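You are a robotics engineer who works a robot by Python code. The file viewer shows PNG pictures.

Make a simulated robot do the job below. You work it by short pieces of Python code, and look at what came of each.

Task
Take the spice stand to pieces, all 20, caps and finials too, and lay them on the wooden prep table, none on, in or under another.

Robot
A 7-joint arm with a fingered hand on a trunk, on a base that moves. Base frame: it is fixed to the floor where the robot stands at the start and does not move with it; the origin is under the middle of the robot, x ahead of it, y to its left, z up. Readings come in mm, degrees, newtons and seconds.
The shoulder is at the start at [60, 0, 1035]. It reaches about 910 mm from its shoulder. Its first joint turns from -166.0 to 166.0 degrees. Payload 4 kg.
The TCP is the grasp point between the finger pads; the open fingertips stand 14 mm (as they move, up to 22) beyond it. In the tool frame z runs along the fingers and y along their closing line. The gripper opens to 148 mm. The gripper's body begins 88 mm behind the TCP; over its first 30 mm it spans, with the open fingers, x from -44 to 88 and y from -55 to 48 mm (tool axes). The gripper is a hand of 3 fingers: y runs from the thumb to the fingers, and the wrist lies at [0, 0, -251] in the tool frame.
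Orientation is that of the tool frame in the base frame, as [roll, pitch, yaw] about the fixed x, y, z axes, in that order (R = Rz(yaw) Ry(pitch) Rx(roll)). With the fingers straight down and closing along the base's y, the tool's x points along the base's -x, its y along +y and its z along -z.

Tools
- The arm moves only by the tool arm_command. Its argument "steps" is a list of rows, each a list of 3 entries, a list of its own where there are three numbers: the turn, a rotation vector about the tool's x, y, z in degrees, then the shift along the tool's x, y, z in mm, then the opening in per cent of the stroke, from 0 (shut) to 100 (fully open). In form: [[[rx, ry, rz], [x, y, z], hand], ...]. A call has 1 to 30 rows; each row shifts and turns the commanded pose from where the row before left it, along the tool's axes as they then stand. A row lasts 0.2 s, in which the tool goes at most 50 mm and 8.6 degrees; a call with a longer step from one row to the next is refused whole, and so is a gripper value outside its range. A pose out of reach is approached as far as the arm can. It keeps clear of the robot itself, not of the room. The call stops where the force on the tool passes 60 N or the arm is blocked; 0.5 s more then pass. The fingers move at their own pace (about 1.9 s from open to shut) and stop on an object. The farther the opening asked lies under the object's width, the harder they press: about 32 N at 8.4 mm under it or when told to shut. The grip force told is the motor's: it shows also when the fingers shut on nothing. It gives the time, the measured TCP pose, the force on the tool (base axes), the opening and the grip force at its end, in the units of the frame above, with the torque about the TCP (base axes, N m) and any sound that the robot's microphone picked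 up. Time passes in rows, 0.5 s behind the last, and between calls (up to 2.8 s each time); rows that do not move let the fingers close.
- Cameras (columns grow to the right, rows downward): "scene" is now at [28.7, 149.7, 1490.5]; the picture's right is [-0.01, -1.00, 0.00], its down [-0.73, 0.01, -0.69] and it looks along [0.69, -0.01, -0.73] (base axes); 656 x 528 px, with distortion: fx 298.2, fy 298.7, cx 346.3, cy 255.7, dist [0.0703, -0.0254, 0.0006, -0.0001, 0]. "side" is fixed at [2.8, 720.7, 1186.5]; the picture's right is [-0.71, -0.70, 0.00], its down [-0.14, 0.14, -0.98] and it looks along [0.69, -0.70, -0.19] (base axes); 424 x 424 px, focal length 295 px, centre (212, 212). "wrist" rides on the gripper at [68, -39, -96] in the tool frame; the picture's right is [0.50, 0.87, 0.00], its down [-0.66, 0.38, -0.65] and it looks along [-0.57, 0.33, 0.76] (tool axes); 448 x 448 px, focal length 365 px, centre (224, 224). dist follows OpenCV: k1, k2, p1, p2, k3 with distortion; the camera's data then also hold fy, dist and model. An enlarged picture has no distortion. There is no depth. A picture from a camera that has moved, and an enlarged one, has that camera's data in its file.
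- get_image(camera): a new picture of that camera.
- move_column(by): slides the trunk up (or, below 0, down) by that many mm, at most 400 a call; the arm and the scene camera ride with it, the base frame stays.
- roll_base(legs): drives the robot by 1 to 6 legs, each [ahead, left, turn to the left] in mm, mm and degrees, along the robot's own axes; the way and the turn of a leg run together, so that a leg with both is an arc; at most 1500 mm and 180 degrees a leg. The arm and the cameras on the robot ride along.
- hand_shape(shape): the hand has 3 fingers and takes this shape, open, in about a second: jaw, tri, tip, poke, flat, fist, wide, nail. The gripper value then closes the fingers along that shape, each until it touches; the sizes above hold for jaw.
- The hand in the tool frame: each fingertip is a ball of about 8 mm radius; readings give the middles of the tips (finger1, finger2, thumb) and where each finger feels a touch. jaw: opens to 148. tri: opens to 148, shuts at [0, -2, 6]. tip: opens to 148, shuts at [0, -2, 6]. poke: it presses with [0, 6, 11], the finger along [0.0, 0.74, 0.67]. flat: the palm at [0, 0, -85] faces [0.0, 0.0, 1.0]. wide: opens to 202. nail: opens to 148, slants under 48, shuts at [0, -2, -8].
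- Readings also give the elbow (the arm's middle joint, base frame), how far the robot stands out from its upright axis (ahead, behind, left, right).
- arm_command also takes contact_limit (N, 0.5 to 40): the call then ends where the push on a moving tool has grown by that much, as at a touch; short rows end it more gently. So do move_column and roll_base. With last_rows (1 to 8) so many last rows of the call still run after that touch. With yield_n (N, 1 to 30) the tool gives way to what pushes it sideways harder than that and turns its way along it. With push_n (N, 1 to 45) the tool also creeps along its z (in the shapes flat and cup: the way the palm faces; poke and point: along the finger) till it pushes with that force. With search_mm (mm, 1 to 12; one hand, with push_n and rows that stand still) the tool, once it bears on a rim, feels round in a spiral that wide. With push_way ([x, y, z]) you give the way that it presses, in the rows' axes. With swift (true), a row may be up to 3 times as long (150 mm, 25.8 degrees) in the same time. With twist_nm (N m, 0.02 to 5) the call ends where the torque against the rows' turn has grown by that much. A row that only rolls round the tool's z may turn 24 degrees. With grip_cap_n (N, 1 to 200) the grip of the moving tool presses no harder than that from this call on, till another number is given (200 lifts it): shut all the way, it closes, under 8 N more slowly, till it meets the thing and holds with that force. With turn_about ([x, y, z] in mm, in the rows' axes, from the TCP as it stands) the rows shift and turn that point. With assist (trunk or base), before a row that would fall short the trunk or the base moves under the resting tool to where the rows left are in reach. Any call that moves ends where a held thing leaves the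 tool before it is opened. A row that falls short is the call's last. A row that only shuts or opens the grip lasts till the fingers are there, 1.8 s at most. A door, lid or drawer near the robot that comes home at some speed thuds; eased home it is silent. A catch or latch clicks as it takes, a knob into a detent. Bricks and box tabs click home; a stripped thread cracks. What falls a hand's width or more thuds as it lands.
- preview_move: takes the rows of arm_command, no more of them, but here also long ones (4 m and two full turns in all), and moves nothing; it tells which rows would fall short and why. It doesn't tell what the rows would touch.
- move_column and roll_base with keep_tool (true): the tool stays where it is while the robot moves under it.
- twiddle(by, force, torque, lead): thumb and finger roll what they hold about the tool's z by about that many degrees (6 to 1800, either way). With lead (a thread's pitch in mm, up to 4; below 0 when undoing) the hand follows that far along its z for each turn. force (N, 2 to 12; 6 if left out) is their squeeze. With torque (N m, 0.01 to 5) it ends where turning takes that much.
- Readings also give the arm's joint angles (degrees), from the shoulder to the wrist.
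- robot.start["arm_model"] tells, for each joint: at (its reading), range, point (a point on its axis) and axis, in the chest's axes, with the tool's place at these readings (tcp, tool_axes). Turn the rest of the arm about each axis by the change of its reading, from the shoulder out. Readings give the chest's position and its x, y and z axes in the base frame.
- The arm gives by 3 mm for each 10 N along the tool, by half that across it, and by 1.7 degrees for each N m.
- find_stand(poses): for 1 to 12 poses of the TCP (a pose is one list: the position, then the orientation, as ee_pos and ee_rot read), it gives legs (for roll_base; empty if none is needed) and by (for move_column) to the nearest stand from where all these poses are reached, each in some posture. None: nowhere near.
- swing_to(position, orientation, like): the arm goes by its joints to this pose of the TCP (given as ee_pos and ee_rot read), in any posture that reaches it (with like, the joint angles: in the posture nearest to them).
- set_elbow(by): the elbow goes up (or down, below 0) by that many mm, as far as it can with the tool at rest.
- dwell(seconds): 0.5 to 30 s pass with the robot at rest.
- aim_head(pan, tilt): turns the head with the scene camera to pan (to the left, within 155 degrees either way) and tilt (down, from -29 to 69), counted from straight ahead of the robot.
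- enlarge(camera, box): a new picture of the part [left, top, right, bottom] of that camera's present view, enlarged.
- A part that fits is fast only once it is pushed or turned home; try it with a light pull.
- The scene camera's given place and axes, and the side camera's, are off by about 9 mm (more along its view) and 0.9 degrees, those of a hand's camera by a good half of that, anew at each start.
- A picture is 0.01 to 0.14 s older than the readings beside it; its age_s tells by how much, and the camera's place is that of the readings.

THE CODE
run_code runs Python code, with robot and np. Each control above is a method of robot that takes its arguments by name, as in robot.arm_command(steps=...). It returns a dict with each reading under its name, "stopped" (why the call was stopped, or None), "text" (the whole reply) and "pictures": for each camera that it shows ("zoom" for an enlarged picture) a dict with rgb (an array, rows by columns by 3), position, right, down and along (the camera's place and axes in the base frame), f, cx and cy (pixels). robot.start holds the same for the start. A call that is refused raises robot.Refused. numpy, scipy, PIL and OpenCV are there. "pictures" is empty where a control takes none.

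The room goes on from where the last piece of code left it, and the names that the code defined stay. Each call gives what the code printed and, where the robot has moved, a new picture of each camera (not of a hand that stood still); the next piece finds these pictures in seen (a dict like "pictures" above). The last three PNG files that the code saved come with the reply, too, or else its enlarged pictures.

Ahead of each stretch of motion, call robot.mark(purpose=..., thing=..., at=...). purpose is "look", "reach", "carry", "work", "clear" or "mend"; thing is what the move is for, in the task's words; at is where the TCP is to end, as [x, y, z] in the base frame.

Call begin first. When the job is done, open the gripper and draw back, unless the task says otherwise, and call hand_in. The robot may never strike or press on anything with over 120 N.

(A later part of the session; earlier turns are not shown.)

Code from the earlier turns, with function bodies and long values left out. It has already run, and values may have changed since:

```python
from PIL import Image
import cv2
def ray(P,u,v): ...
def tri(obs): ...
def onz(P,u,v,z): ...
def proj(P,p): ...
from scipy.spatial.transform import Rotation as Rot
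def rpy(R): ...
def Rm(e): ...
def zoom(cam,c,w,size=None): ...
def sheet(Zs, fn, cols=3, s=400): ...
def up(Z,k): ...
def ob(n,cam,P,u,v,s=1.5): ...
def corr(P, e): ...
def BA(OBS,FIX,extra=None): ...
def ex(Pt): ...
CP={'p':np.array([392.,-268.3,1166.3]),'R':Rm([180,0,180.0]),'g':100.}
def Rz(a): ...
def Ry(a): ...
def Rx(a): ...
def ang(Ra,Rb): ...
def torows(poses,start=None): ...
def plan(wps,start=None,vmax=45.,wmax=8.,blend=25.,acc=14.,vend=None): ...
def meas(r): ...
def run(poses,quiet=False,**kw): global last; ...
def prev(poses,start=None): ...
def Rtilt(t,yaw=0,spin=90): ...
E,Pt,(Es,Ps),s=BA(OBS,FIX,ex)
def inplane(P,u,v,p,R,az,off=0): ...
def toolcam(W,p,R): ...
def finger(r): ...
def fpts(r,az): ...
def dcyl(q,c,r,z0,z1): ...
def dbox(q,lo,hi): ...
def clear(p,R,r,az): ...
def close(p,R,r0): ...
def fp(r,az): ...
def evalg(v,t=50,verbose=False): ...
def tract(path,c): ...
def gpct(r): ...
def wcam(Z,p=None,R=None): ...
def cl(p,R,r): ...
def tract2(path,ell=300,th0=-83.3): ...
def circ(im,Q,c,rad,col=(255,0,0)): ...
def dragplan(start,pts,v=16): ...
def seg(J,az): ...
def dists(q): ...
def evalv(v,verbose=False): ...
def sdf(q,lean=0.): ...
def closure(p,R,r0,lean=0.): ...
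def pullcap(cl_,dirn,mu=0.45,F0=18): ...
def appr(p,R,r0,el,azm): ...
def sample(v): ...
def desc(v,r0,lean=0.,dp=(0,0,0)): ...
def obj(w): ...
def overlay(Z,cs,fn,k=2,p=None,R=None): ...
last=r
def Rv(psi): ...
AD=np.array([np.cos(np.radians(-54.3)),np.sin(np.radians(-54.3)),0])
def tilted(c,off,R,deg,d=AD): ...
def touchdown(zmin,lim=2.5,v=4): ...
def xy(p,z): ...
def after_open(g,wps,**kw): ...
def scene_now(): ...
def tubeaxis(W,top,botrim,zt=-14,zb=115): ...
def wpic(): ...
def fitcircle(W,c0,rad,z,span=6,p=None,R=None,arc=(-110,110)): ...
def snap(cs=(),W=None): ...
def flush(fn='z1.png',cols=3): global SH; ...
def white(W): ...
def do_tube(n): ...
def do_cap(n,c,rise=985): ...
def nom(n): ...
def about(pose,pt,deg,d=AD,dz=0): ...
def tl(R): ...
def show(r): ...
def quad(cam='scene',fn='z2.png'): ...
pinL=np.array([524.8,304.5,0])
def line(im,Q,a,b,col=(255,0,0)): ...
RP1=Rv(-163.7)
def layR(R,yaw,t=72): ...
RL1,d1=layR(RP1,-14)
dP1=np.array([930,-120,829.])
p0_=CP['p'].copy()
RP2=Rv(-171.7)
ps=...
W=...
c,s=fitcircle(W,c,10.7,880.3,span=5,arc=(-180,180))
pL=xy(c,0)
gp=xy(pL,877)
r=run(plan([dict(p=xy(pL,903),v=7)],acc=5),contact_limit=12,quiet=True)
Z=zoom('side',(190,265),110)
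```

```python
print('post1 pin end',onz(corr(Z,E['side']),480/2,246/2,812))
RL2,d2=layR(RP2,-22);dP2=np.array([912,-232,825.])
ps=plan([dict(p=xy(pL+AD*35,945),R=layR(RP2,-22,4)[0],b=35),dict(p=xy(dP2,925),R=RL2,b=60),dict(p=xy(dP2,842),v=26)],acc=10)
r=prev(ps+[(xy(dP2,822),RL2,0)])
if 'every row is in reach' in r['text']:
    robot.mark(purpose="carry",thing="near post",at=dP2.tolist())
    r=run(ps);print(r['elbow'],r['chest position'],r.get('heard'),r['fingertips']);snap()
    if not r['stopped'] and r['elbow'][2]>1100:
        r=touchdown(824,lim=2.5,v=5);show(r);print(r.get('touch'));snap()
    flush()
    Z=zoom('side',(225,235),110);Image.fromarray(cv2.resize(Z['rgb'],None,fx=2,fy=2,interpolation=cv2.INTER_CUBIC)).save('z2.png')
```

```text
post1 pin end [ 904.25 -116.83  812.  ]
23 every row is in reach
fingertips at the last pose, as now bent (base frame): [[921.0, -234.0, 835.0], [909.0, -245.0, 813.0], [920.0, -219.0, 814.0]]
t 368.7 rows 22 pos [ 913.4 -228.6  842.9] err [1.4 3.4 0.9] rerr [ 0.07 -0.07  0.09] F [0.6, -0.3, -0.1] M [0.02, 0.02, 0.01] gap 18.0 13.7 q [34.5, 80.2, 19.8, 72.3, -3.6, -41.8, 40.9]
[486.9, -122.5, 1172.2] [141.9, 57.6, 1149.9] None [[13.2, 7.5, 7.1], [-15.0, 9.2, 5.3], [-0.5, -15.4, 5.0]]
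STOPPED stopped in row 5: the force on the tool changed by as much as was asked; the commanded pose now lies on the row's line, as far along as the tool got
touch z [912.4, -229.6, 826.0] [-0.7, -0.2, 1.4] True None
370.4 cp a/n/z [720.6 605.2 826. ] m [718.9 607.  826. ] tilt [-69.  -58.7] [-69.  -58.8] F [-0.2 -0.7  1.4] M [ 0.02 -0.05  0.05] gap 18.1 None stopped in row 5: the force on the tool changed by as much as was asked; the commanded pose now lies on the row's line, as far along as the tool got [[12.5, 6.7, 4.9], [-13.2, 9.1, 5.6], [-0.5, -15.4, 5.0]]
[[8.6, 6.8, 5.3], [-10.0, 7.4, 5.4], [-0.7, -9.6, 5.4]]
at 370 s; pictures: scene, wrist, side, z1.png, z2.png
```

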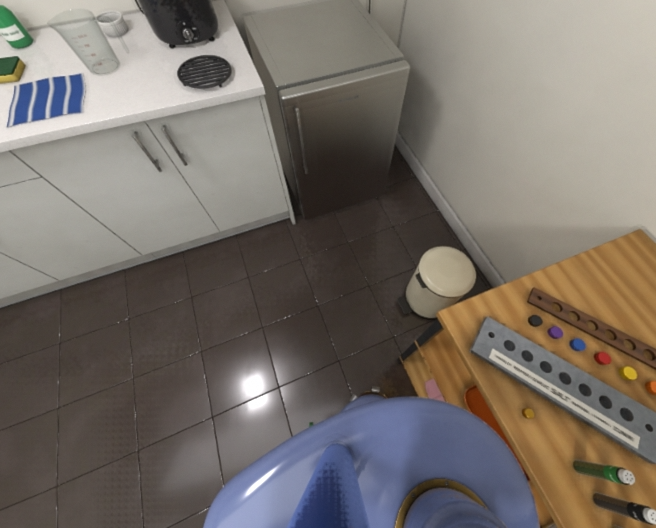

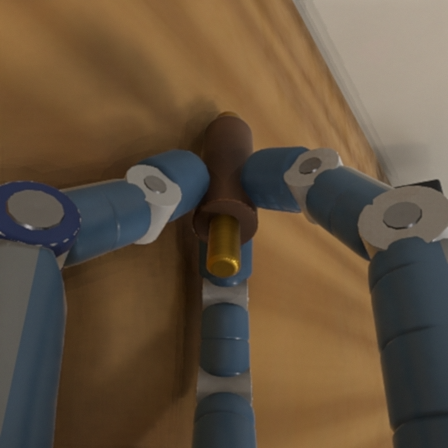

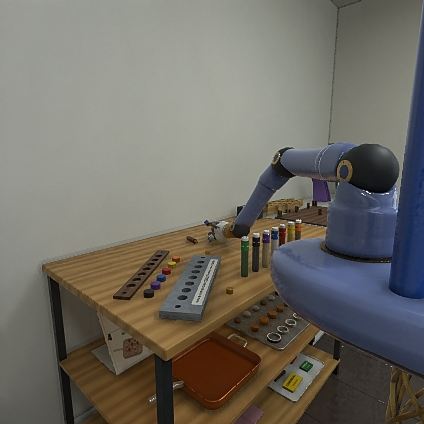

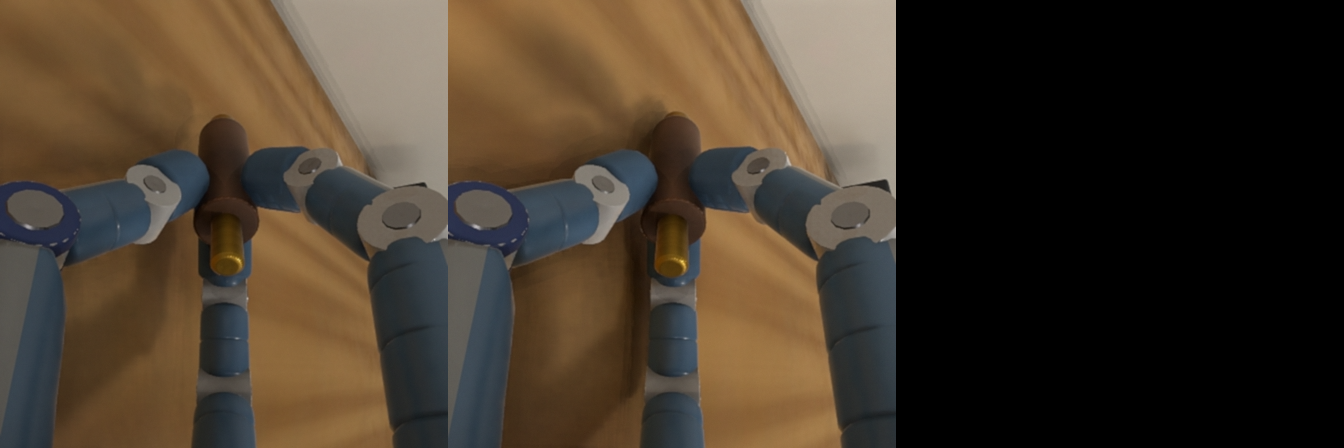

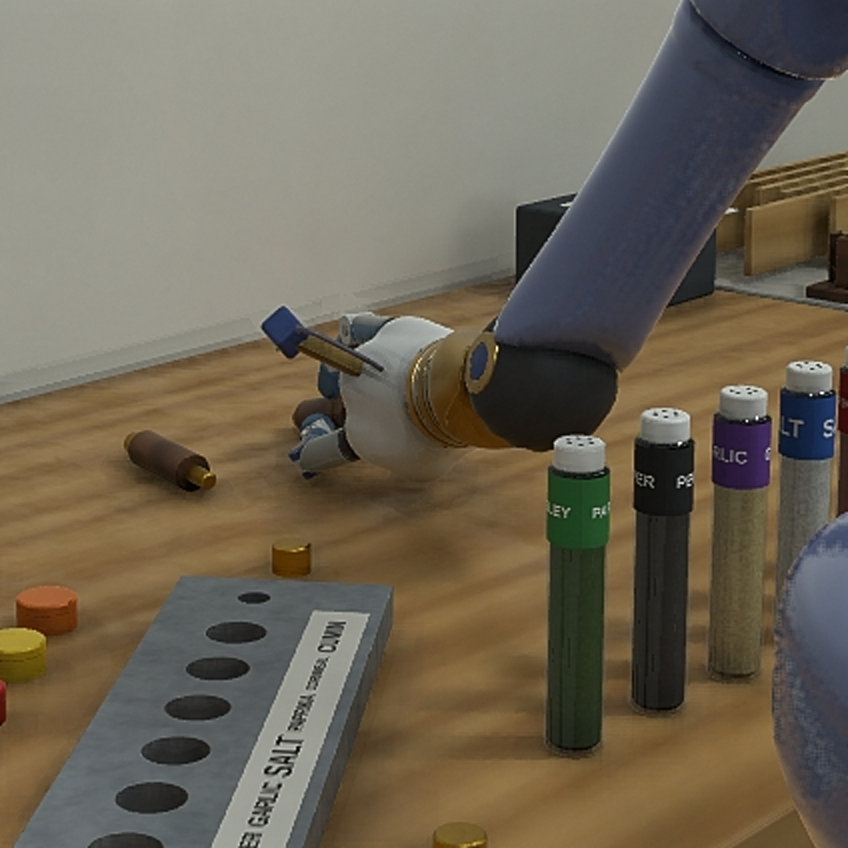

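```python
robot.mark(purpose="clear",thing="near post",at=xy(dP2,900).tolist())
p0_=CP['p'].copy()
r=run([(p0_+[0,0,dz],RL2,gpct(rr)) for dz,rr in ((-0.5,19),(-0.5,21),(0,23),(0.5,24.5),(0.5,24.5),(0.5,24.5))],quiet=True);show(r);print(r.get('touch'));snap();flush()
S70=scene_now()
print('wheel',onz(S70,372,392,60),onz(S70,355,400,60),'cap',onz(S70,311,427.5,14))
print([(j['range']) for j in robot.start['arm_model']['joints']] if 'joints' in robot.start['arm_model'] else robot.start['arm_model'])
robot.mark(purpose="look",thing="floor on the way to the fallen parsley cap",at=CP['p'].tolist())
r=robot.aim_head(pan=-100,tilt=55)
```

```text
372.6 cp a/n/z [720.6 605.2 826.5] m [718.8 607.  825.9] tilt [-69.  -58.7] [-68.8 -58.7] F [-0.1 -0.3  0. ] M [ 0.01  0.   -0.01] gap 33.3 None None [[21.6, 12.2, 6.2], [-20.7, 12.3, 6.1], [0.1, -24.3, 5.8]]
None
wheel [252.14 329.1   60.  ] [166.95 325.65  60.  ] cap [-55.65 294.48  14.  ]
{'at': [-17.82, -19.83, -49.55, 99.11, -14.99, 93.93, -121.04], 'range': [[-164.0, 164.0], [-84.0, 118.0], [-147.0, 147.0], [2.0, 147.0], [-164.0, 164.0], [-115.0, 115.0], [-172.0, 172.0]], 'point': [[60.0, 0.0, -161.7], [60.0, 0.0, 0.2], [27.4, -10.5, 95.2], [-18.9, -54.6, 324.9], [62.6, -114.7, 367.1], [250.6, -227.8, 382.2], [250.6, -227.8, 312.2]], 'axis': [[0.0, 0.0, -1.0], [-0.306, 0.952, 0.0], [-0.3229, -0.1038, 0.9407], [0.483, 0.8367, 0.2581], [0.8547, -0.5145, 0.0683], [0.5157, 0.8568, 0.0001], [-0.0001, 0.0002, -1.0]], 'slides': [False, False, False, False, False, False, False], 'tcp': [250.5, -227.8, 131.5], 'tool_axes': [[-1.0, 0.0002, 0.0001], [0.0002, 1.0, 0.0002], [-0.0001, 0.0002, -1.0]]}
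at 376 s; pictures: scene, wrist, side, z1.png
```

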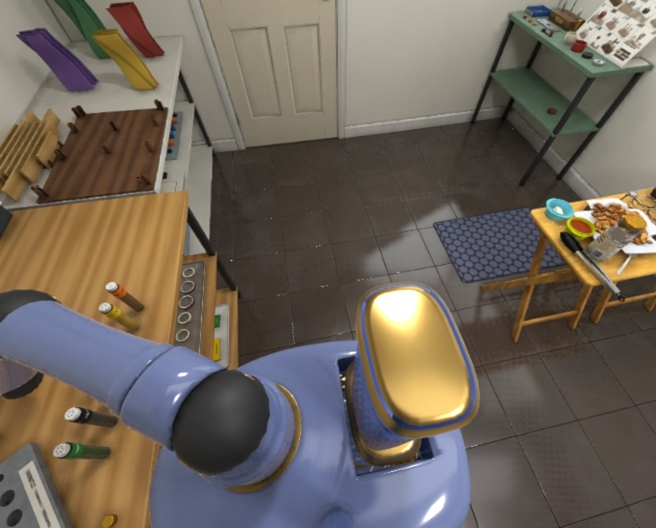

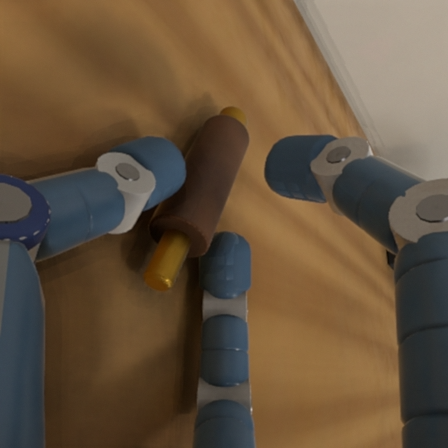

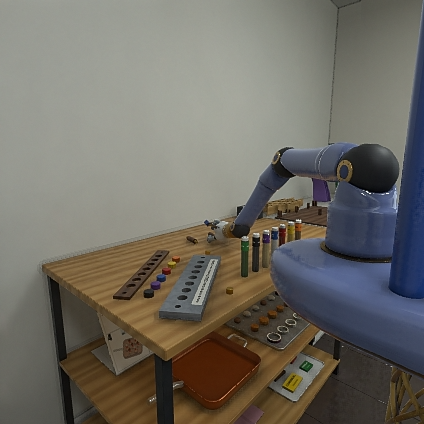

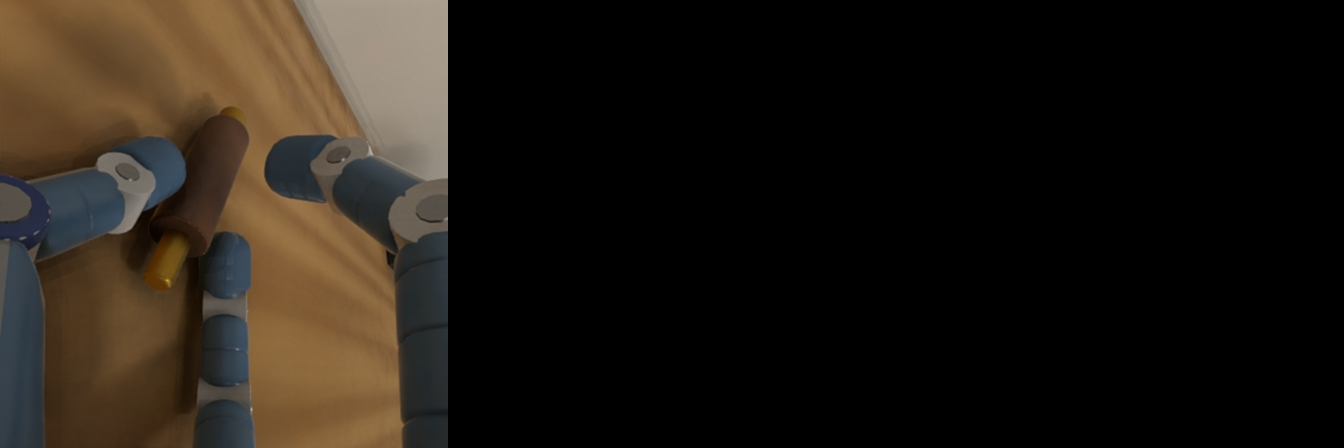

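```python
S=scene_now()
for nm,uv,z in (('mat',(463,282),0),('mat',(435,224),0),('fold leg',(516,341),0),('fold leg2',(482,288),0),('fold top',(531,211),700),('fold top',(600,283),700),('table leg',(238,292),100),('torso',(469,480),985),('torso',(430,380),985),('torso',(340,341),985),('torso',(240,368),985),('torso',(151,490),985)):
    print(nm,onz(S,*uv,z))
def pose6(p,R): return list(map(float,p))+Rot.from_matrix(R).as_euler('xyz',degrees=True).tolist()
r=robot.find_stand(poses=[pose6([-50,290,18],Rv(0)),pose6([-50,290,200],Rv(0))]);print(r['text'])
```

```text
mat [-792.79 -652.92    0.  ]
mat [ -786.53 -1127.36     0.  ]
fold leg [-921.54 -265.06    0.  ]
fold leg2 [-886.55 -594.98    0.  ]
fold top [-804.4  -571.06  700.  ]
fold top [-853.1  -229.31  700.  ]
table leg [ 523.82 -762.65  100.  ]
torso [-122.47  174.55  985.  ]
torso [-112.67   23.5   985.  ]
torso [ 44.2  -79.35 985.  ]
torso [243.98 -62.57 985.  ]
torso [372.14  97.15 985.  ]
legs: [[0.0, -75.0, 0.0]]
by: -500.0
at 376 s; pictures: scene, wrist, side
```

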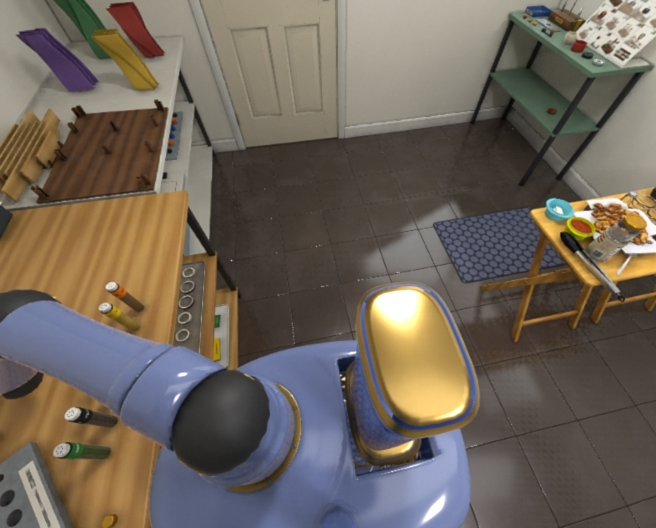

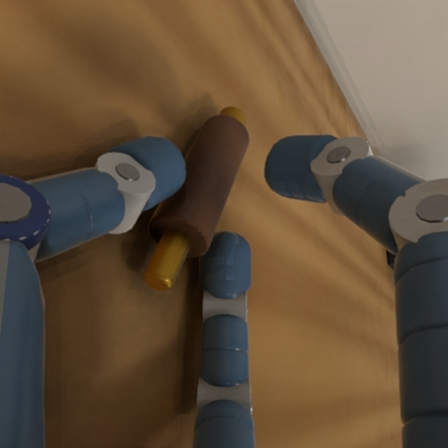

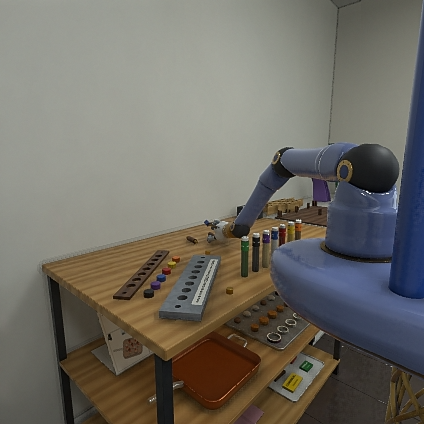

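```python
trav=np.array([650,57,1015.])
ps=plan([dict(p=xy(dP2,850),g=gpct(29),v=10,b=0),dict(p=xy(dP2-d2*15,930),R=layR(RP2,-22,62)[0],b=45),dict(p=trav,R=Rv(-100),g=gpct(34))],acc=10)
r=prev(ps)
if 'every row is in reach' in r['text']:
    r=run(ps);print(r['elbow'],r.get('heard'),r['stands out'])
    Z=zoom('side',(215,255),130);Image.fromarray(cv2.resize(Z['rgb'],None,fx=2,fy=2,interpolation=cv2.INTER_CUBIC)).save('z2.png')
```

```text
20 every row is in reach
fingertips at the last pose, as now bent (base frame): [[665.0, 76.0, 1011.0], [659.0, 34.0, 1011.0], [626.0, 61.0, 1011.0]]
t 380.0 rows 20 pos [ 650.    56.8 1017.3] err [ 0.  -0.2  2.3] rerr [ 0.13  0.18 -0.1 ] F [0.2, 0.2, 0.3] M [0.0, -0.02, -0.01] gap 51.5 0.0 q [16.4, 25.7, 20.2, 104.3, -10.8, 51.9, 18.7]
[375.9, 20.2, 1438.3] None [561.0, 313.0, 310.0, 309.0]
at 380 s; pictures: scene, wrist, side, z2.png
```

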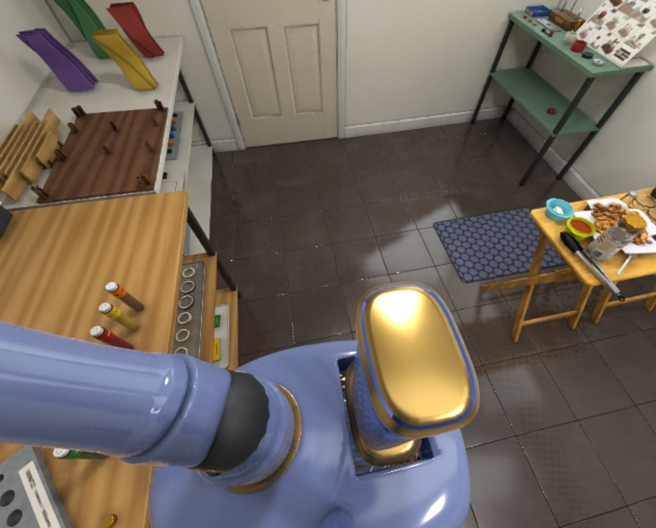

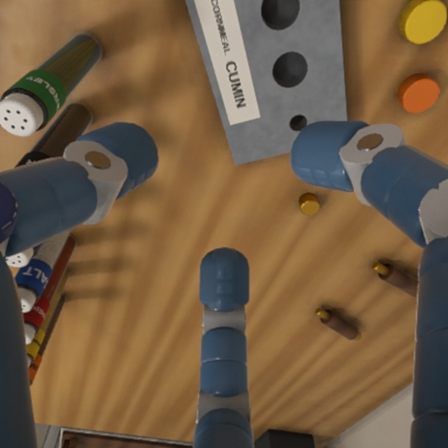

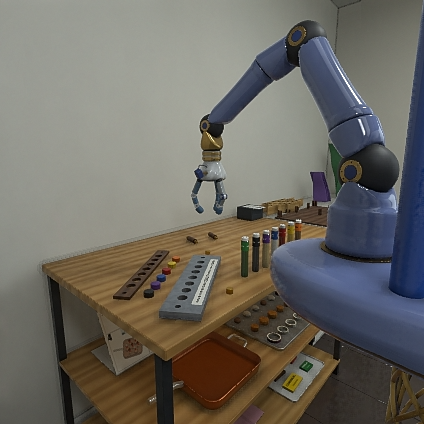

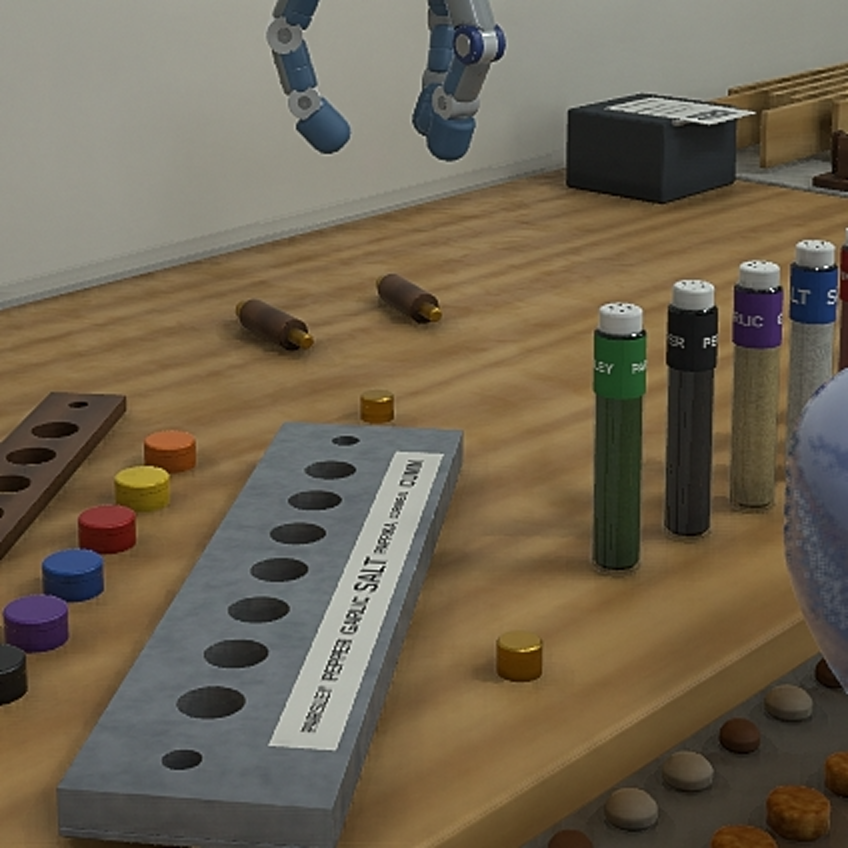

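```python
robot.mark(purpose="mend",thing="fallen parsley cap (drive to it)",at=[-33,293,1015])
r=robot.roll_base(legs=[[-35,-150,0],[-137,-35,100]]);print(r['text'])
def sync(r):
    global last
    last=r;p,R=meas(r);CP.update(p=p,R=R)
sync(r)
r=robot.aim_head(pan=-12,tilt=69)
im=quad()
```

```text
time: 385.6
ee_pos: [-16.8, 302.2, 1016.7]
ee_rot: [-179.8, 0.0, 178.2]
wrist_force: [-0.1, -0.5, 0.7]
moment: [0.02, -0.07, -0.01]
finger_gap: 51.5
gripper_force: 0.0
shape: jaw
fingertips: [[28.6, 15.4, 6.1], [-29.3, 16.6, 5.8], [0.1, -34.6, 4.9]]
joint angles: [16.4, 25.8, 20.3, 104.1, -10.9, 52.1, 18.3]
elbow: [54.7, 36.3, 1437.8]
trunk travel left (down, up): [-585.0, 5.0]
robot x, y, heading: [50.1, -202.0, 97.8]
stands out: [561.0, 325.0, 301.0, 317.0]
chest position: [48.9, -202.2, 1150.1]
chest axes: [[-0.1343, 0.9909, -0.0001], [-0.9909, -0.1343, -0.0005], [-0.0005, 0.0, 1.0]]
head pan, tilt: [-100.0, 54.9]
at 388 s; pictures: scene, wrist, side, z2.png
```

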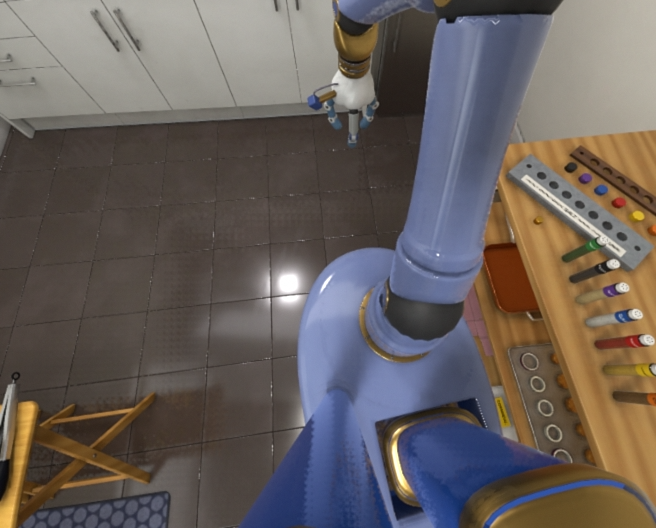

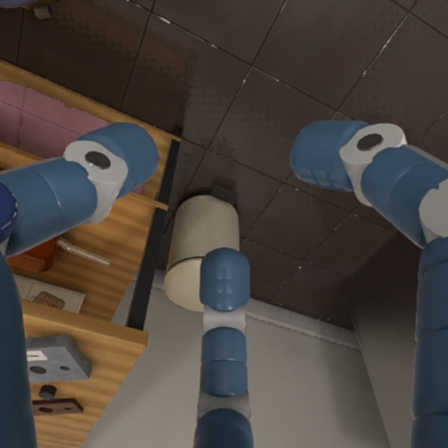

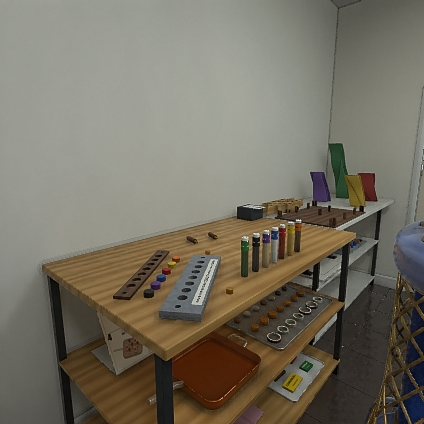

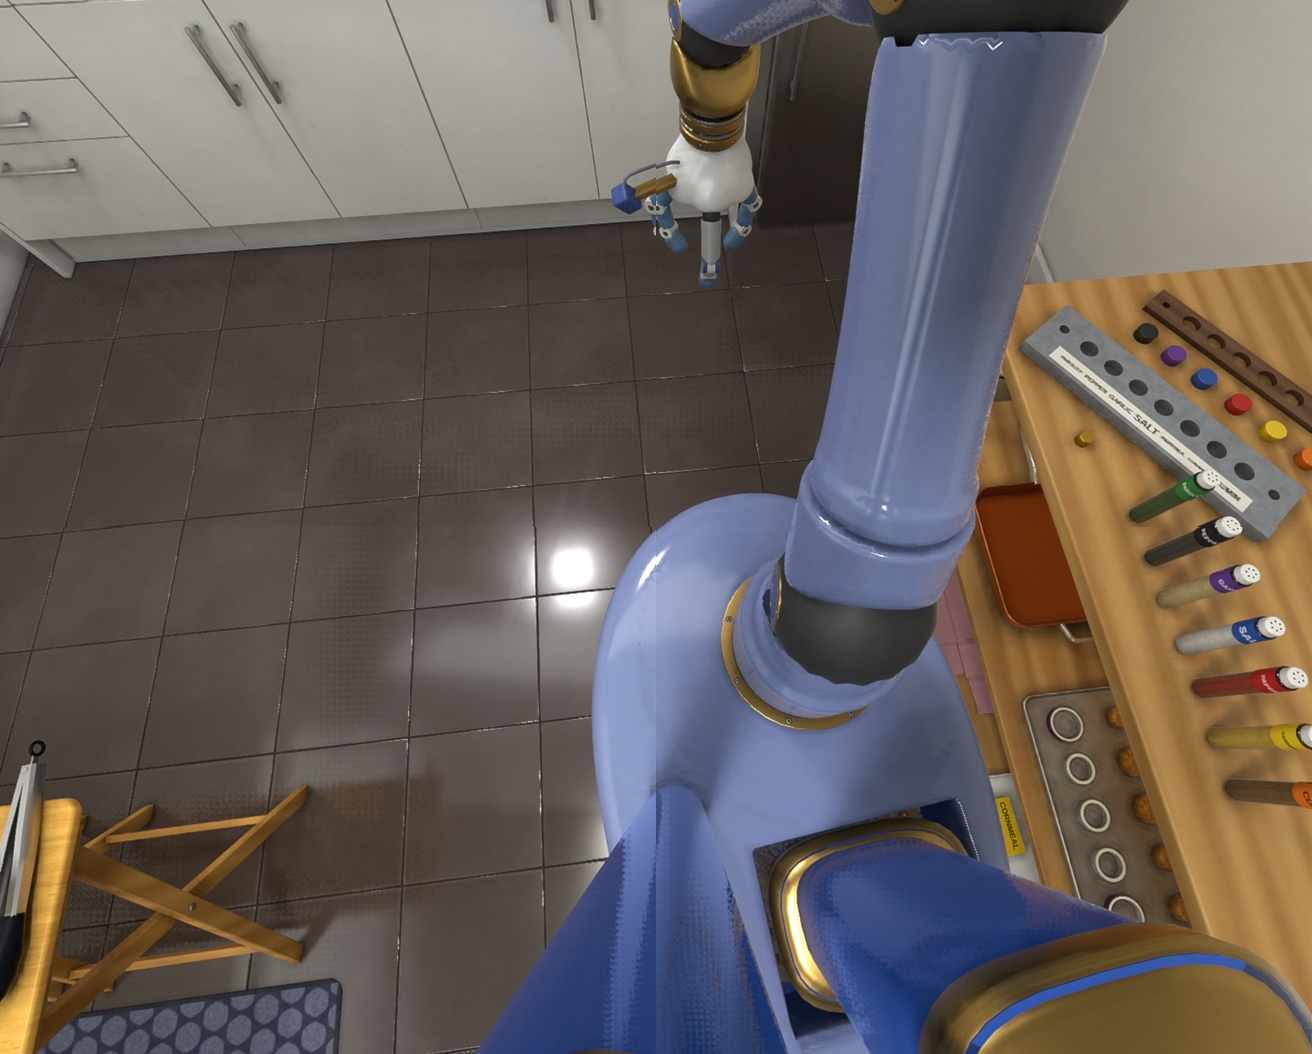

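```python
print(proj(scene_now(),[-50,290,14]))
robot.mark(purpose="mend",thing="fallen parsley cap (lower the trunk to it)",at=[-17,302,520])
r=robot.move_column(by=-400);r=robot.move_column(by=-100);sync(r);print(r['text'])
S=scene_now();uv=proj(S,[-50,290,14]);print(uv)
Z=zoom('scene',uv,110);Image.fromarray(Z['rgb']).save('z.png')
```

```text
[346.09 271.64]
time: 394.7
ee_pos: [-18.3, 302.1, 518.2]
ee_rot: [-179.9, -0.1, 178.1]
wrist_force: [0.0, -0.9, 0.3]
moment: [0.0, 0.0, 0.0]
finger_gap: 51.5
gripper_force: 0.1
shape: jaw
fingertips: [[28.6, 15.4, 6.1], [-29.3, 16.6, 5.8], [0.1, -34.6, 4.9]]
joint angles: [16.4, 25.8, 20.3, 104.1, -10.9, 52.1, 18.3]
elbow: [53.9, 35.4, 939.1]
trunk travel left (down, up): [-85.0, 505.0]
robot x, y, heading: [50.0, -202.0, 97.8]
stands out: [561.0, 325.0, 325.0, 317.0]
chest position: [48.4, -202.0, 650.9]
chest axes: [[-0.1335, 0.9911, -0.0001], [-0.9911, -0.1335, -0.0001], [-0.0001, 0.0001, 1.0]]
head pan, tilt: [-12.0, 68.8]
[346.   232.02]
at 395 s; pictures: scene, wrist, side, z.png
```

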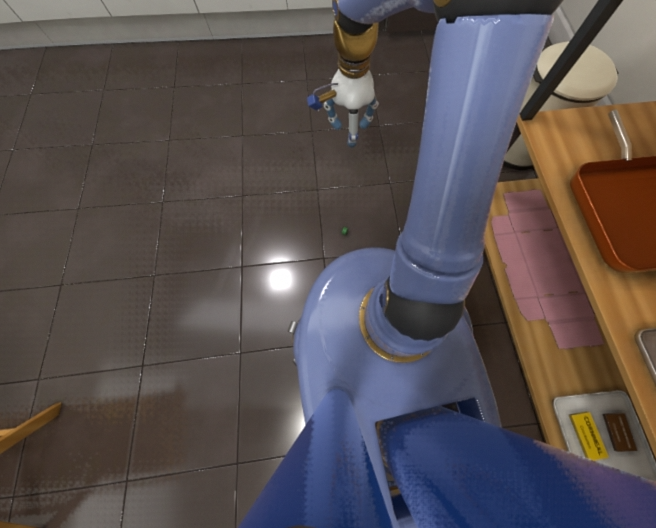

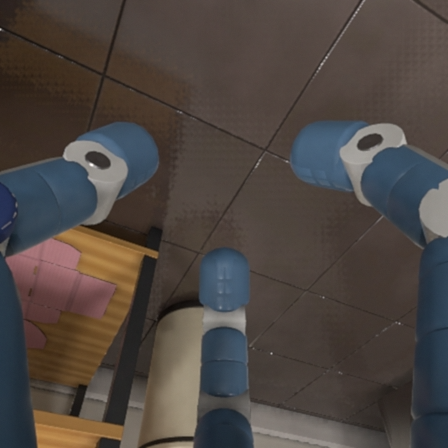

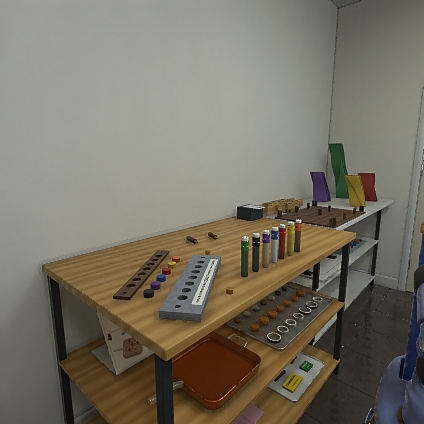

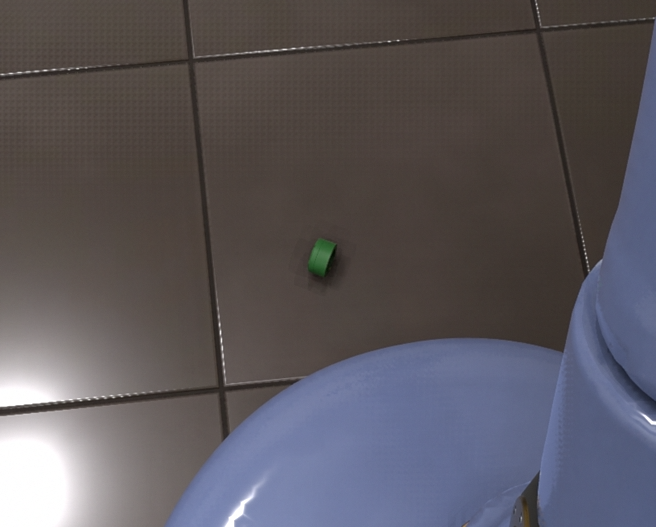

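```python
Z=zoom('scene',(345,231),24);Image.fromarray(Z['rgb']).save('z.png')
a=Z['rgb'].astype(int);m=(a[...,1]>a[...,0]+15)&(a[...,1]>a[...,2]+10)
vs,us=np.nonzero(m);print(us.mean(),vs.mean(),m.sum())
for nm,Pc in (('raw',Z),('corr',corr(Z,E['scene']))):
    pts=np.array([onz(Pc,u_,v_,14.5) for u_,v_ in zip(us[::7],vs[::7])]);cm=pts.mean(0);w_,V=np.linalg.eigh(np.cov(pts[:,:2].T))
    print(nm,cm,np.sqrt(12*w_),np.degrees(np.arctan2(V[1,0],V[0,0])))
print(Z['position'])
```

```text
319.4915105386417 258.74560889929745 6832
raw [-55.76 296.05  14.5 ] [15.49 31.15] 159.04431990435856
corr [-28.98 281.01  14.5 ] [15.34 30.89] 158.48286899638097
[ -87.4 -220.8 1076.8]
at 395 s; pictures: z.png
```

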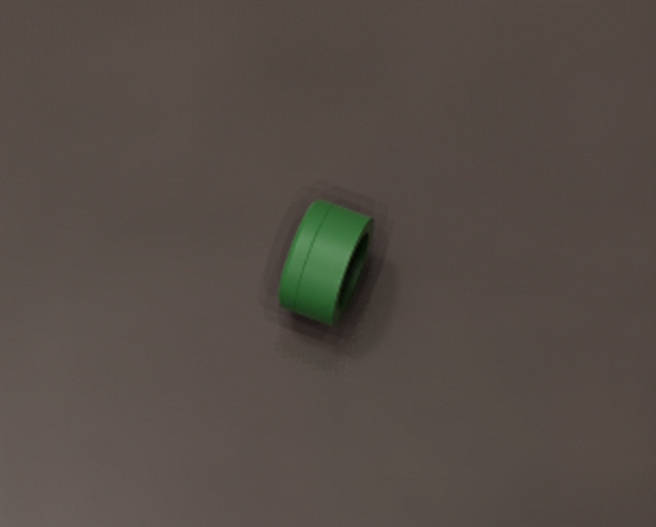

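```python
cF=np.array([-34,283,14.5]);RFl=Rv(6)
CP['g']=gpct(34)
robot.mark(purpose="mend",thing="fallen parsley cap (reach for it)",at=xy(cF,21).tolist())
ps=plan([dict(p=xy(cF,85),R=RFl)],acc=10)
r=prev(ps+[(xy(cF,15),RFl,gpct(34))])
if 'every row is in reach' in r['text']:
    r=run(ps);print(r['elbow'],r['chest position'])
    W=wpic();Image.fromarray(cv2.resize(W['rgb'],None,fx=2,fy=2,interpolation=cv2.INTER_CUBIC)).save('w.png')
```

```text
15 every row is in reach
fingertips at the last pose, as now bent (base frame): [[-63.0, 296.0, 8.0], [-5.0, 303.0, 8.0], [-28.0, 250.0, 8.0]]
t 397.8 rows 14 pos [-33.6 283.5  83.3] err [ 0.4  0.5 -1.7] rerr [ 0.01 -0.1   0.2 ] F [0.2, -0.7, 0.8] M [-0.03, -0.01, 0.0] gap 51.5 0.0 q [1.2, 84.7, 4.1, 85.2, -22.7, 10.9, 23.1]
[2.1, 192.7, 646.6] [48.4, -202.0, 650.9]
at 398 s; pictures: scene, wrist, side, w.png
```

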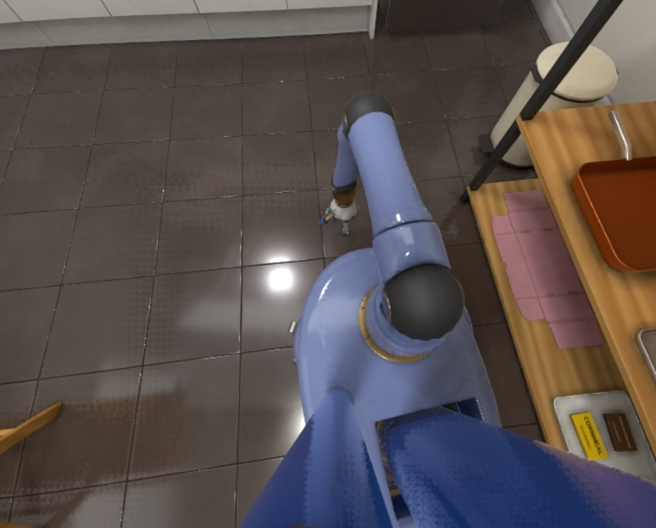

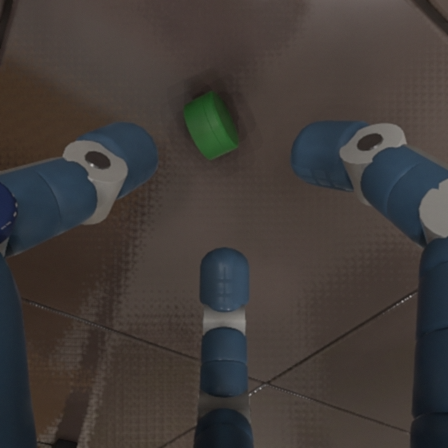

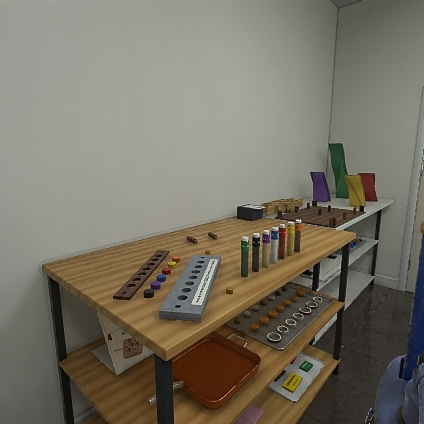

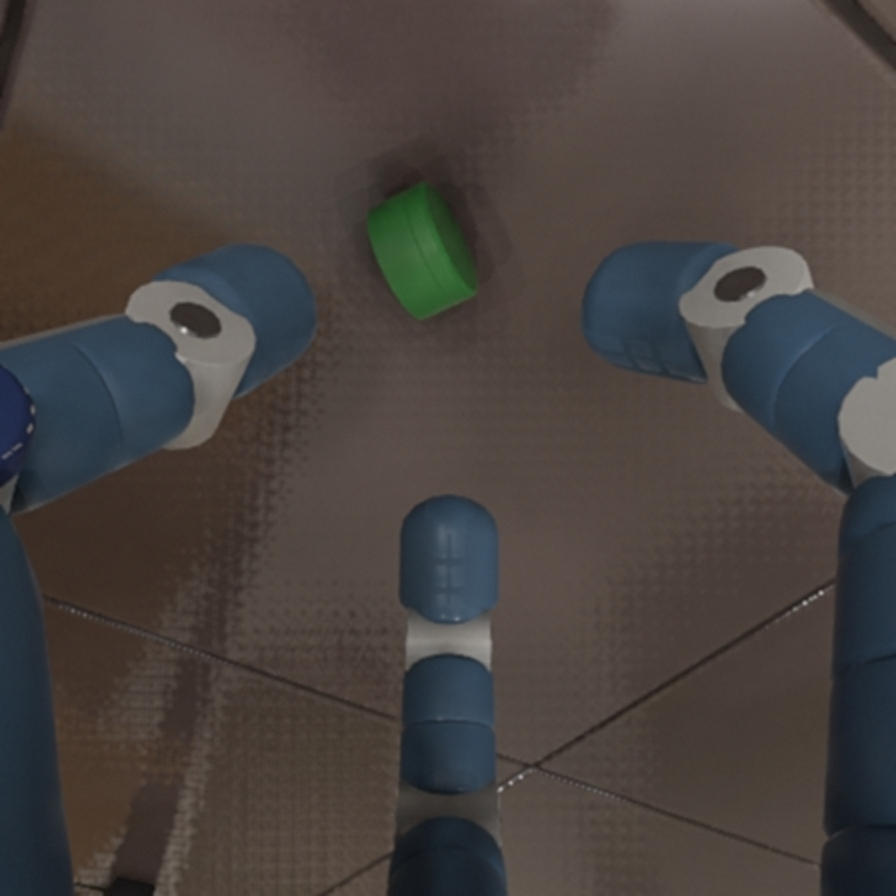

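```python
from scipy.optimize import minimize
from scipy.spatial import ConvexHull
Zw=zoom('wrist',(211,125),112);Qz=wcam(Zw,p=CP['p']+[0,0,-1])
a=Zw['rgb'].astype(int);m=((a[...,1]>a[...,0]+12)&(a[...,1]>a[...,2]+8)).astype(np.uint8);m=cv2.morphologyEx(m,cv2.MORPH_OPEN,np.ones((3,3)))
vs,us=np.nonzero(m);Pm=np.c_[us,vs]+0.5
an=np.linspace(0,2*np.pi,36,endpoint=False);D=np.c_[np.cos(an),np.sin(an)];sup=(Pm@D.T).max(0)
def cyl(x,rad=14.3,L=14.3):
    axv=np.array([np.cos(np.radians(x[2])),np.sin(np.radians(x[2])),0]);sv=np.cross([0,0,1.],axv);t=np.linspace(0,2*np.pi,60)
    ring=np.outer(np.cos(t),sv)*rad+np.outer(np.sin(t),[0,0,1.])*rad;c0=np.array([x[0],x[1],x[3]])
    return np.vstack([c0+ring+axv*L/2,c0+ring-axv*L/2])
def prq(Q,P):
    q=P-Q['position'];zz=q@Q['along'];return np.c_[Q['cx']+Q['f']*(q@Q['right'])/zz,Q['cy']+Q['f']*(q@Q['down'])/zz]
f=lambda x:(((prq(Qz,cyl([*x,14.5]))@D.T).max(0)-sup)**2).mean()
o=minimize(f,[-28,280,156],method='Nelder-Mead');print(o.x,np.sqrt(o.fun))
f2=lambda x:(((prq(Qz,cyl(x))@D.T).max(0)-sup)**2).mean()
o2=minimize(f2,[*o.x,14.5],method='Nelder-Mead');print(o2.x,np.sqrt(o2.fun))
im=Zw['rgb'].copy()
for u_,v_ in prq(Qz,cyl([*o.x,14.5])): cv2.circle(im,(int(u_),int(v_)),1,(255,0,0),-1)
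Image.fromarray(cv2.resize(im,None,fx=1.5,fy=1.5)).save('z.png')
```

```text
[-29.14 279.34 153.92] 1.3103141571995705
[-29.4  279.18 153.84  15.16] 1.2207215453508575
at 398 s; pictures: z.png
```

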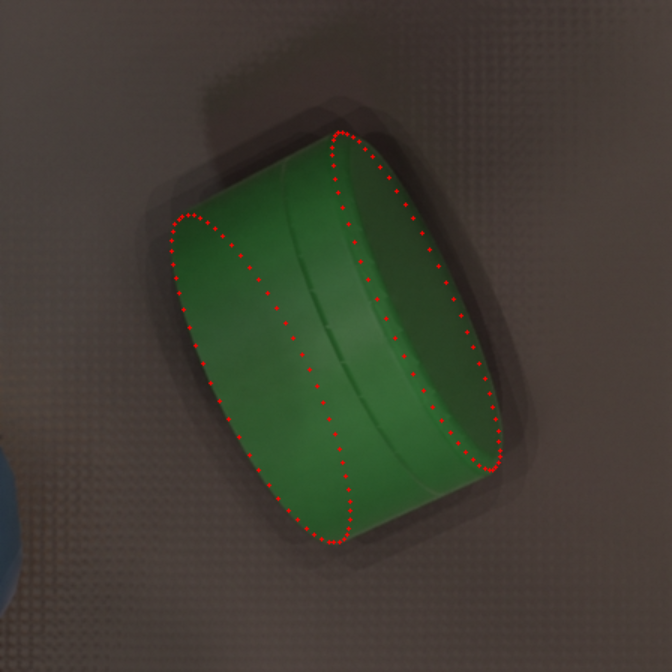

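```python
az=o.x[2];uF=np.array([np.cos(np.radians(az)),np.sin(np.radians(az)),0]);cF=np.array([o.x[0],o.x[1],14.5])
RFl=Rv(az-150);gp=xy(cF-uF*4.5,21)
r=run(plan([dict(p=xy(gp,50),R=RFl,g=gpct(30),b=12,v=20),dict(p=gp,g=gpct(27),v=14)],acc=8));snap()
r=run([(CP['p'],RFl,0)]*2,grip_cap_n=8,quiet=True);print(r['finger_gap'],r['gripper_force'],r['fingertips'],r.get('touch'),r['wrist_force']);snap();flush()
```

```text
t 399.3 rows 6 pos [-24.1 278.2  20.2] err [ 1.    0.84 -0.8 ] rerr [-0.09 -0.11 -0.02] F [0.3, 0.6, -0.1] M [0.0, -0.05, 0.02] gap 37.1 0.1 q [2.1, 95.5, 4.1, 74.2, -21.9, 11.2, 22.8]
17.5 5.6 [[10.7, 5.3, 4.6], [-9.0, 3.6, 3.4], [-0.1, -12.0, 4.2]] [[7.7, 0.9, 3.4], [-4.3, 1.2, 2.4], [-0.6, -13.1, 2.1]] [-0.8, -0.3, 0.7]
at 401 s; pictures: scene, wrist, side, z1.png
```

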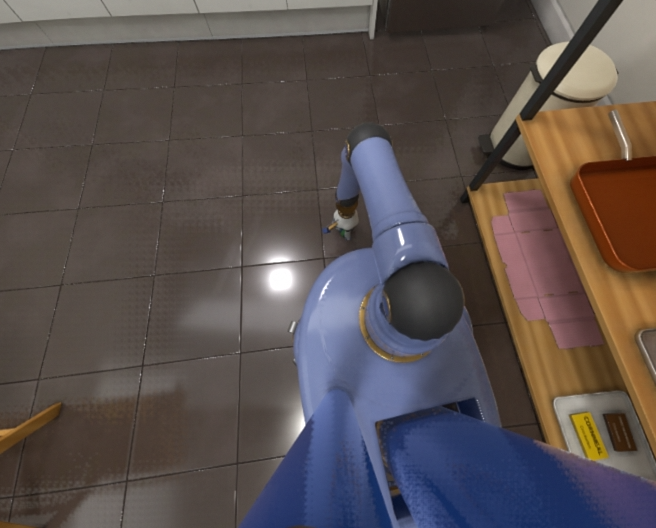

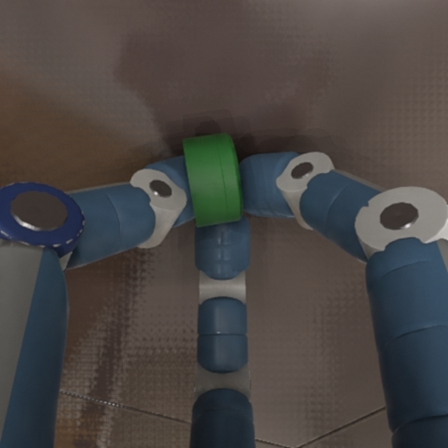

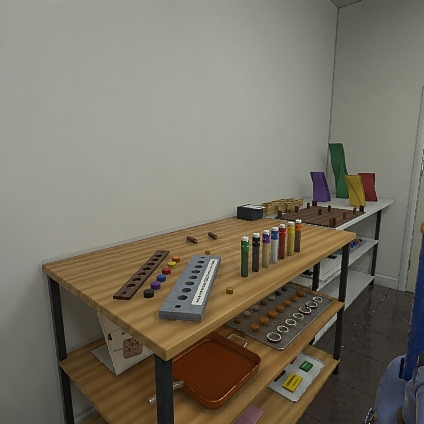

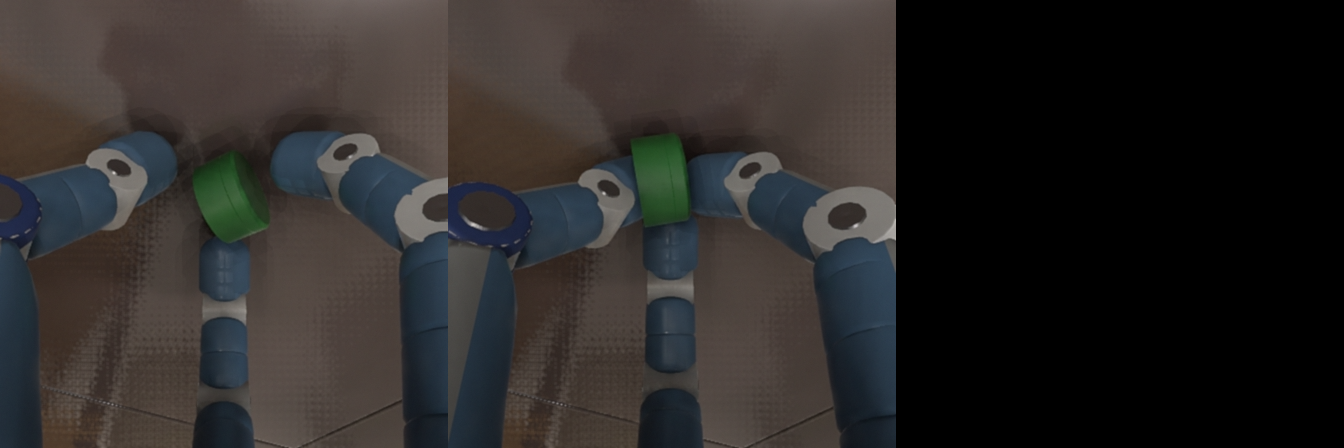

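```python
robot.mark(purpose="mend",thing="fallen parsley cap (lift it from the floor)",at=xy(gp,520).tolist())
r=run(plan([dict(p=xy(gp,60),v=14)],acc=6));print(r['fingertips'],r.get('touch'),r.get('heard'))
def fitcap(x0,fn='z.png'):
    Zw=zoom('wrist',(215,180),150);Qz=wcam(Zw,p=np.zeros(3),R=np.eye(3))
    a=Zw['rgb'].astype(int);m=((a[...,1]>a[...,0]+12)&(a[...,1]>a[...,2]+8)).astype(np.uint8);m=cv2.morphologyEx(m,cv2.MORPH_OPEN,np.ones((3,3)))
    vs,us=np.nonzero(m);sup=((np.c_[us,vs]+0.5)@D.T).max(0)
    def cy(x,rad=14.3,L=14.3):
        a_,e_=np.radians(x[3:5]);axv=np.array([np.cos(a_)*np.cos(e_),np.sin(a_)*np.cos(e_),np.sin(e_)]);sv=np.cross([0,0,1.],axv);sv/=np.linalg.norm(sv);tv=np.cross(axv,sv);t=np.linspace(0,2*np.pi,60)
        ring=np.outer(np.cos(t),sv)*rad+np.outer(np.sin(t),tv)*rad
        return np.vstack([x[:3]+ring+axv*L/2,x[:3]+ring-axv*L/2]),axv
    o=minimize(lambda x:(((prq(Qz,cy(x)[0])@D.T).max(0)-sup)**2).mean(),x0,method='Powell');print('cap in tool',o.x,np.sqrt(o.fun))
    im=Zw['rgb'].copy()
    for u_,v_ in prq(Qz,cy(o.x)[0]): cv2.circle(im,(int(u_),int(v_)),1,(255,0,0),-1)
    Image.fromarray(cv2.resize(im,None,fx=1.5,fy=1.5)).save(fn);return o.x,cy(o.x)
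xc,(cpts,cax)=fitcap(np.array([5,-5,5,52,0.]))
```

```text
t 402.2 rows 5 pos [-24.  277.8  57.1] err [ 1.1   0.44 -2.9 ] rerr [ 0.01 -0.1  -0.02] F [0.6, -0.5, 0.0] M [-0.01, 0.0, 0.02] gap 16.2 5.4 q [1.8, 88.8, 3.5, 82.0, -21.4, 9.9, 23.2]
[[10.6, 6.7, 3.9], [-10.3, 3.3, 3.9], [-0.3, -12.7, 4.0]] [[6.8, -0.1, 2.8], [-4.5, 0.3, 3.7], [0.5, -13.4, 2.2]] None
cap in tool [ 6.67 -8.77  5.47 57.86 11.09] 0.7853457232019112
at 402 s; pictures: scene, wrist, side, z.png
```

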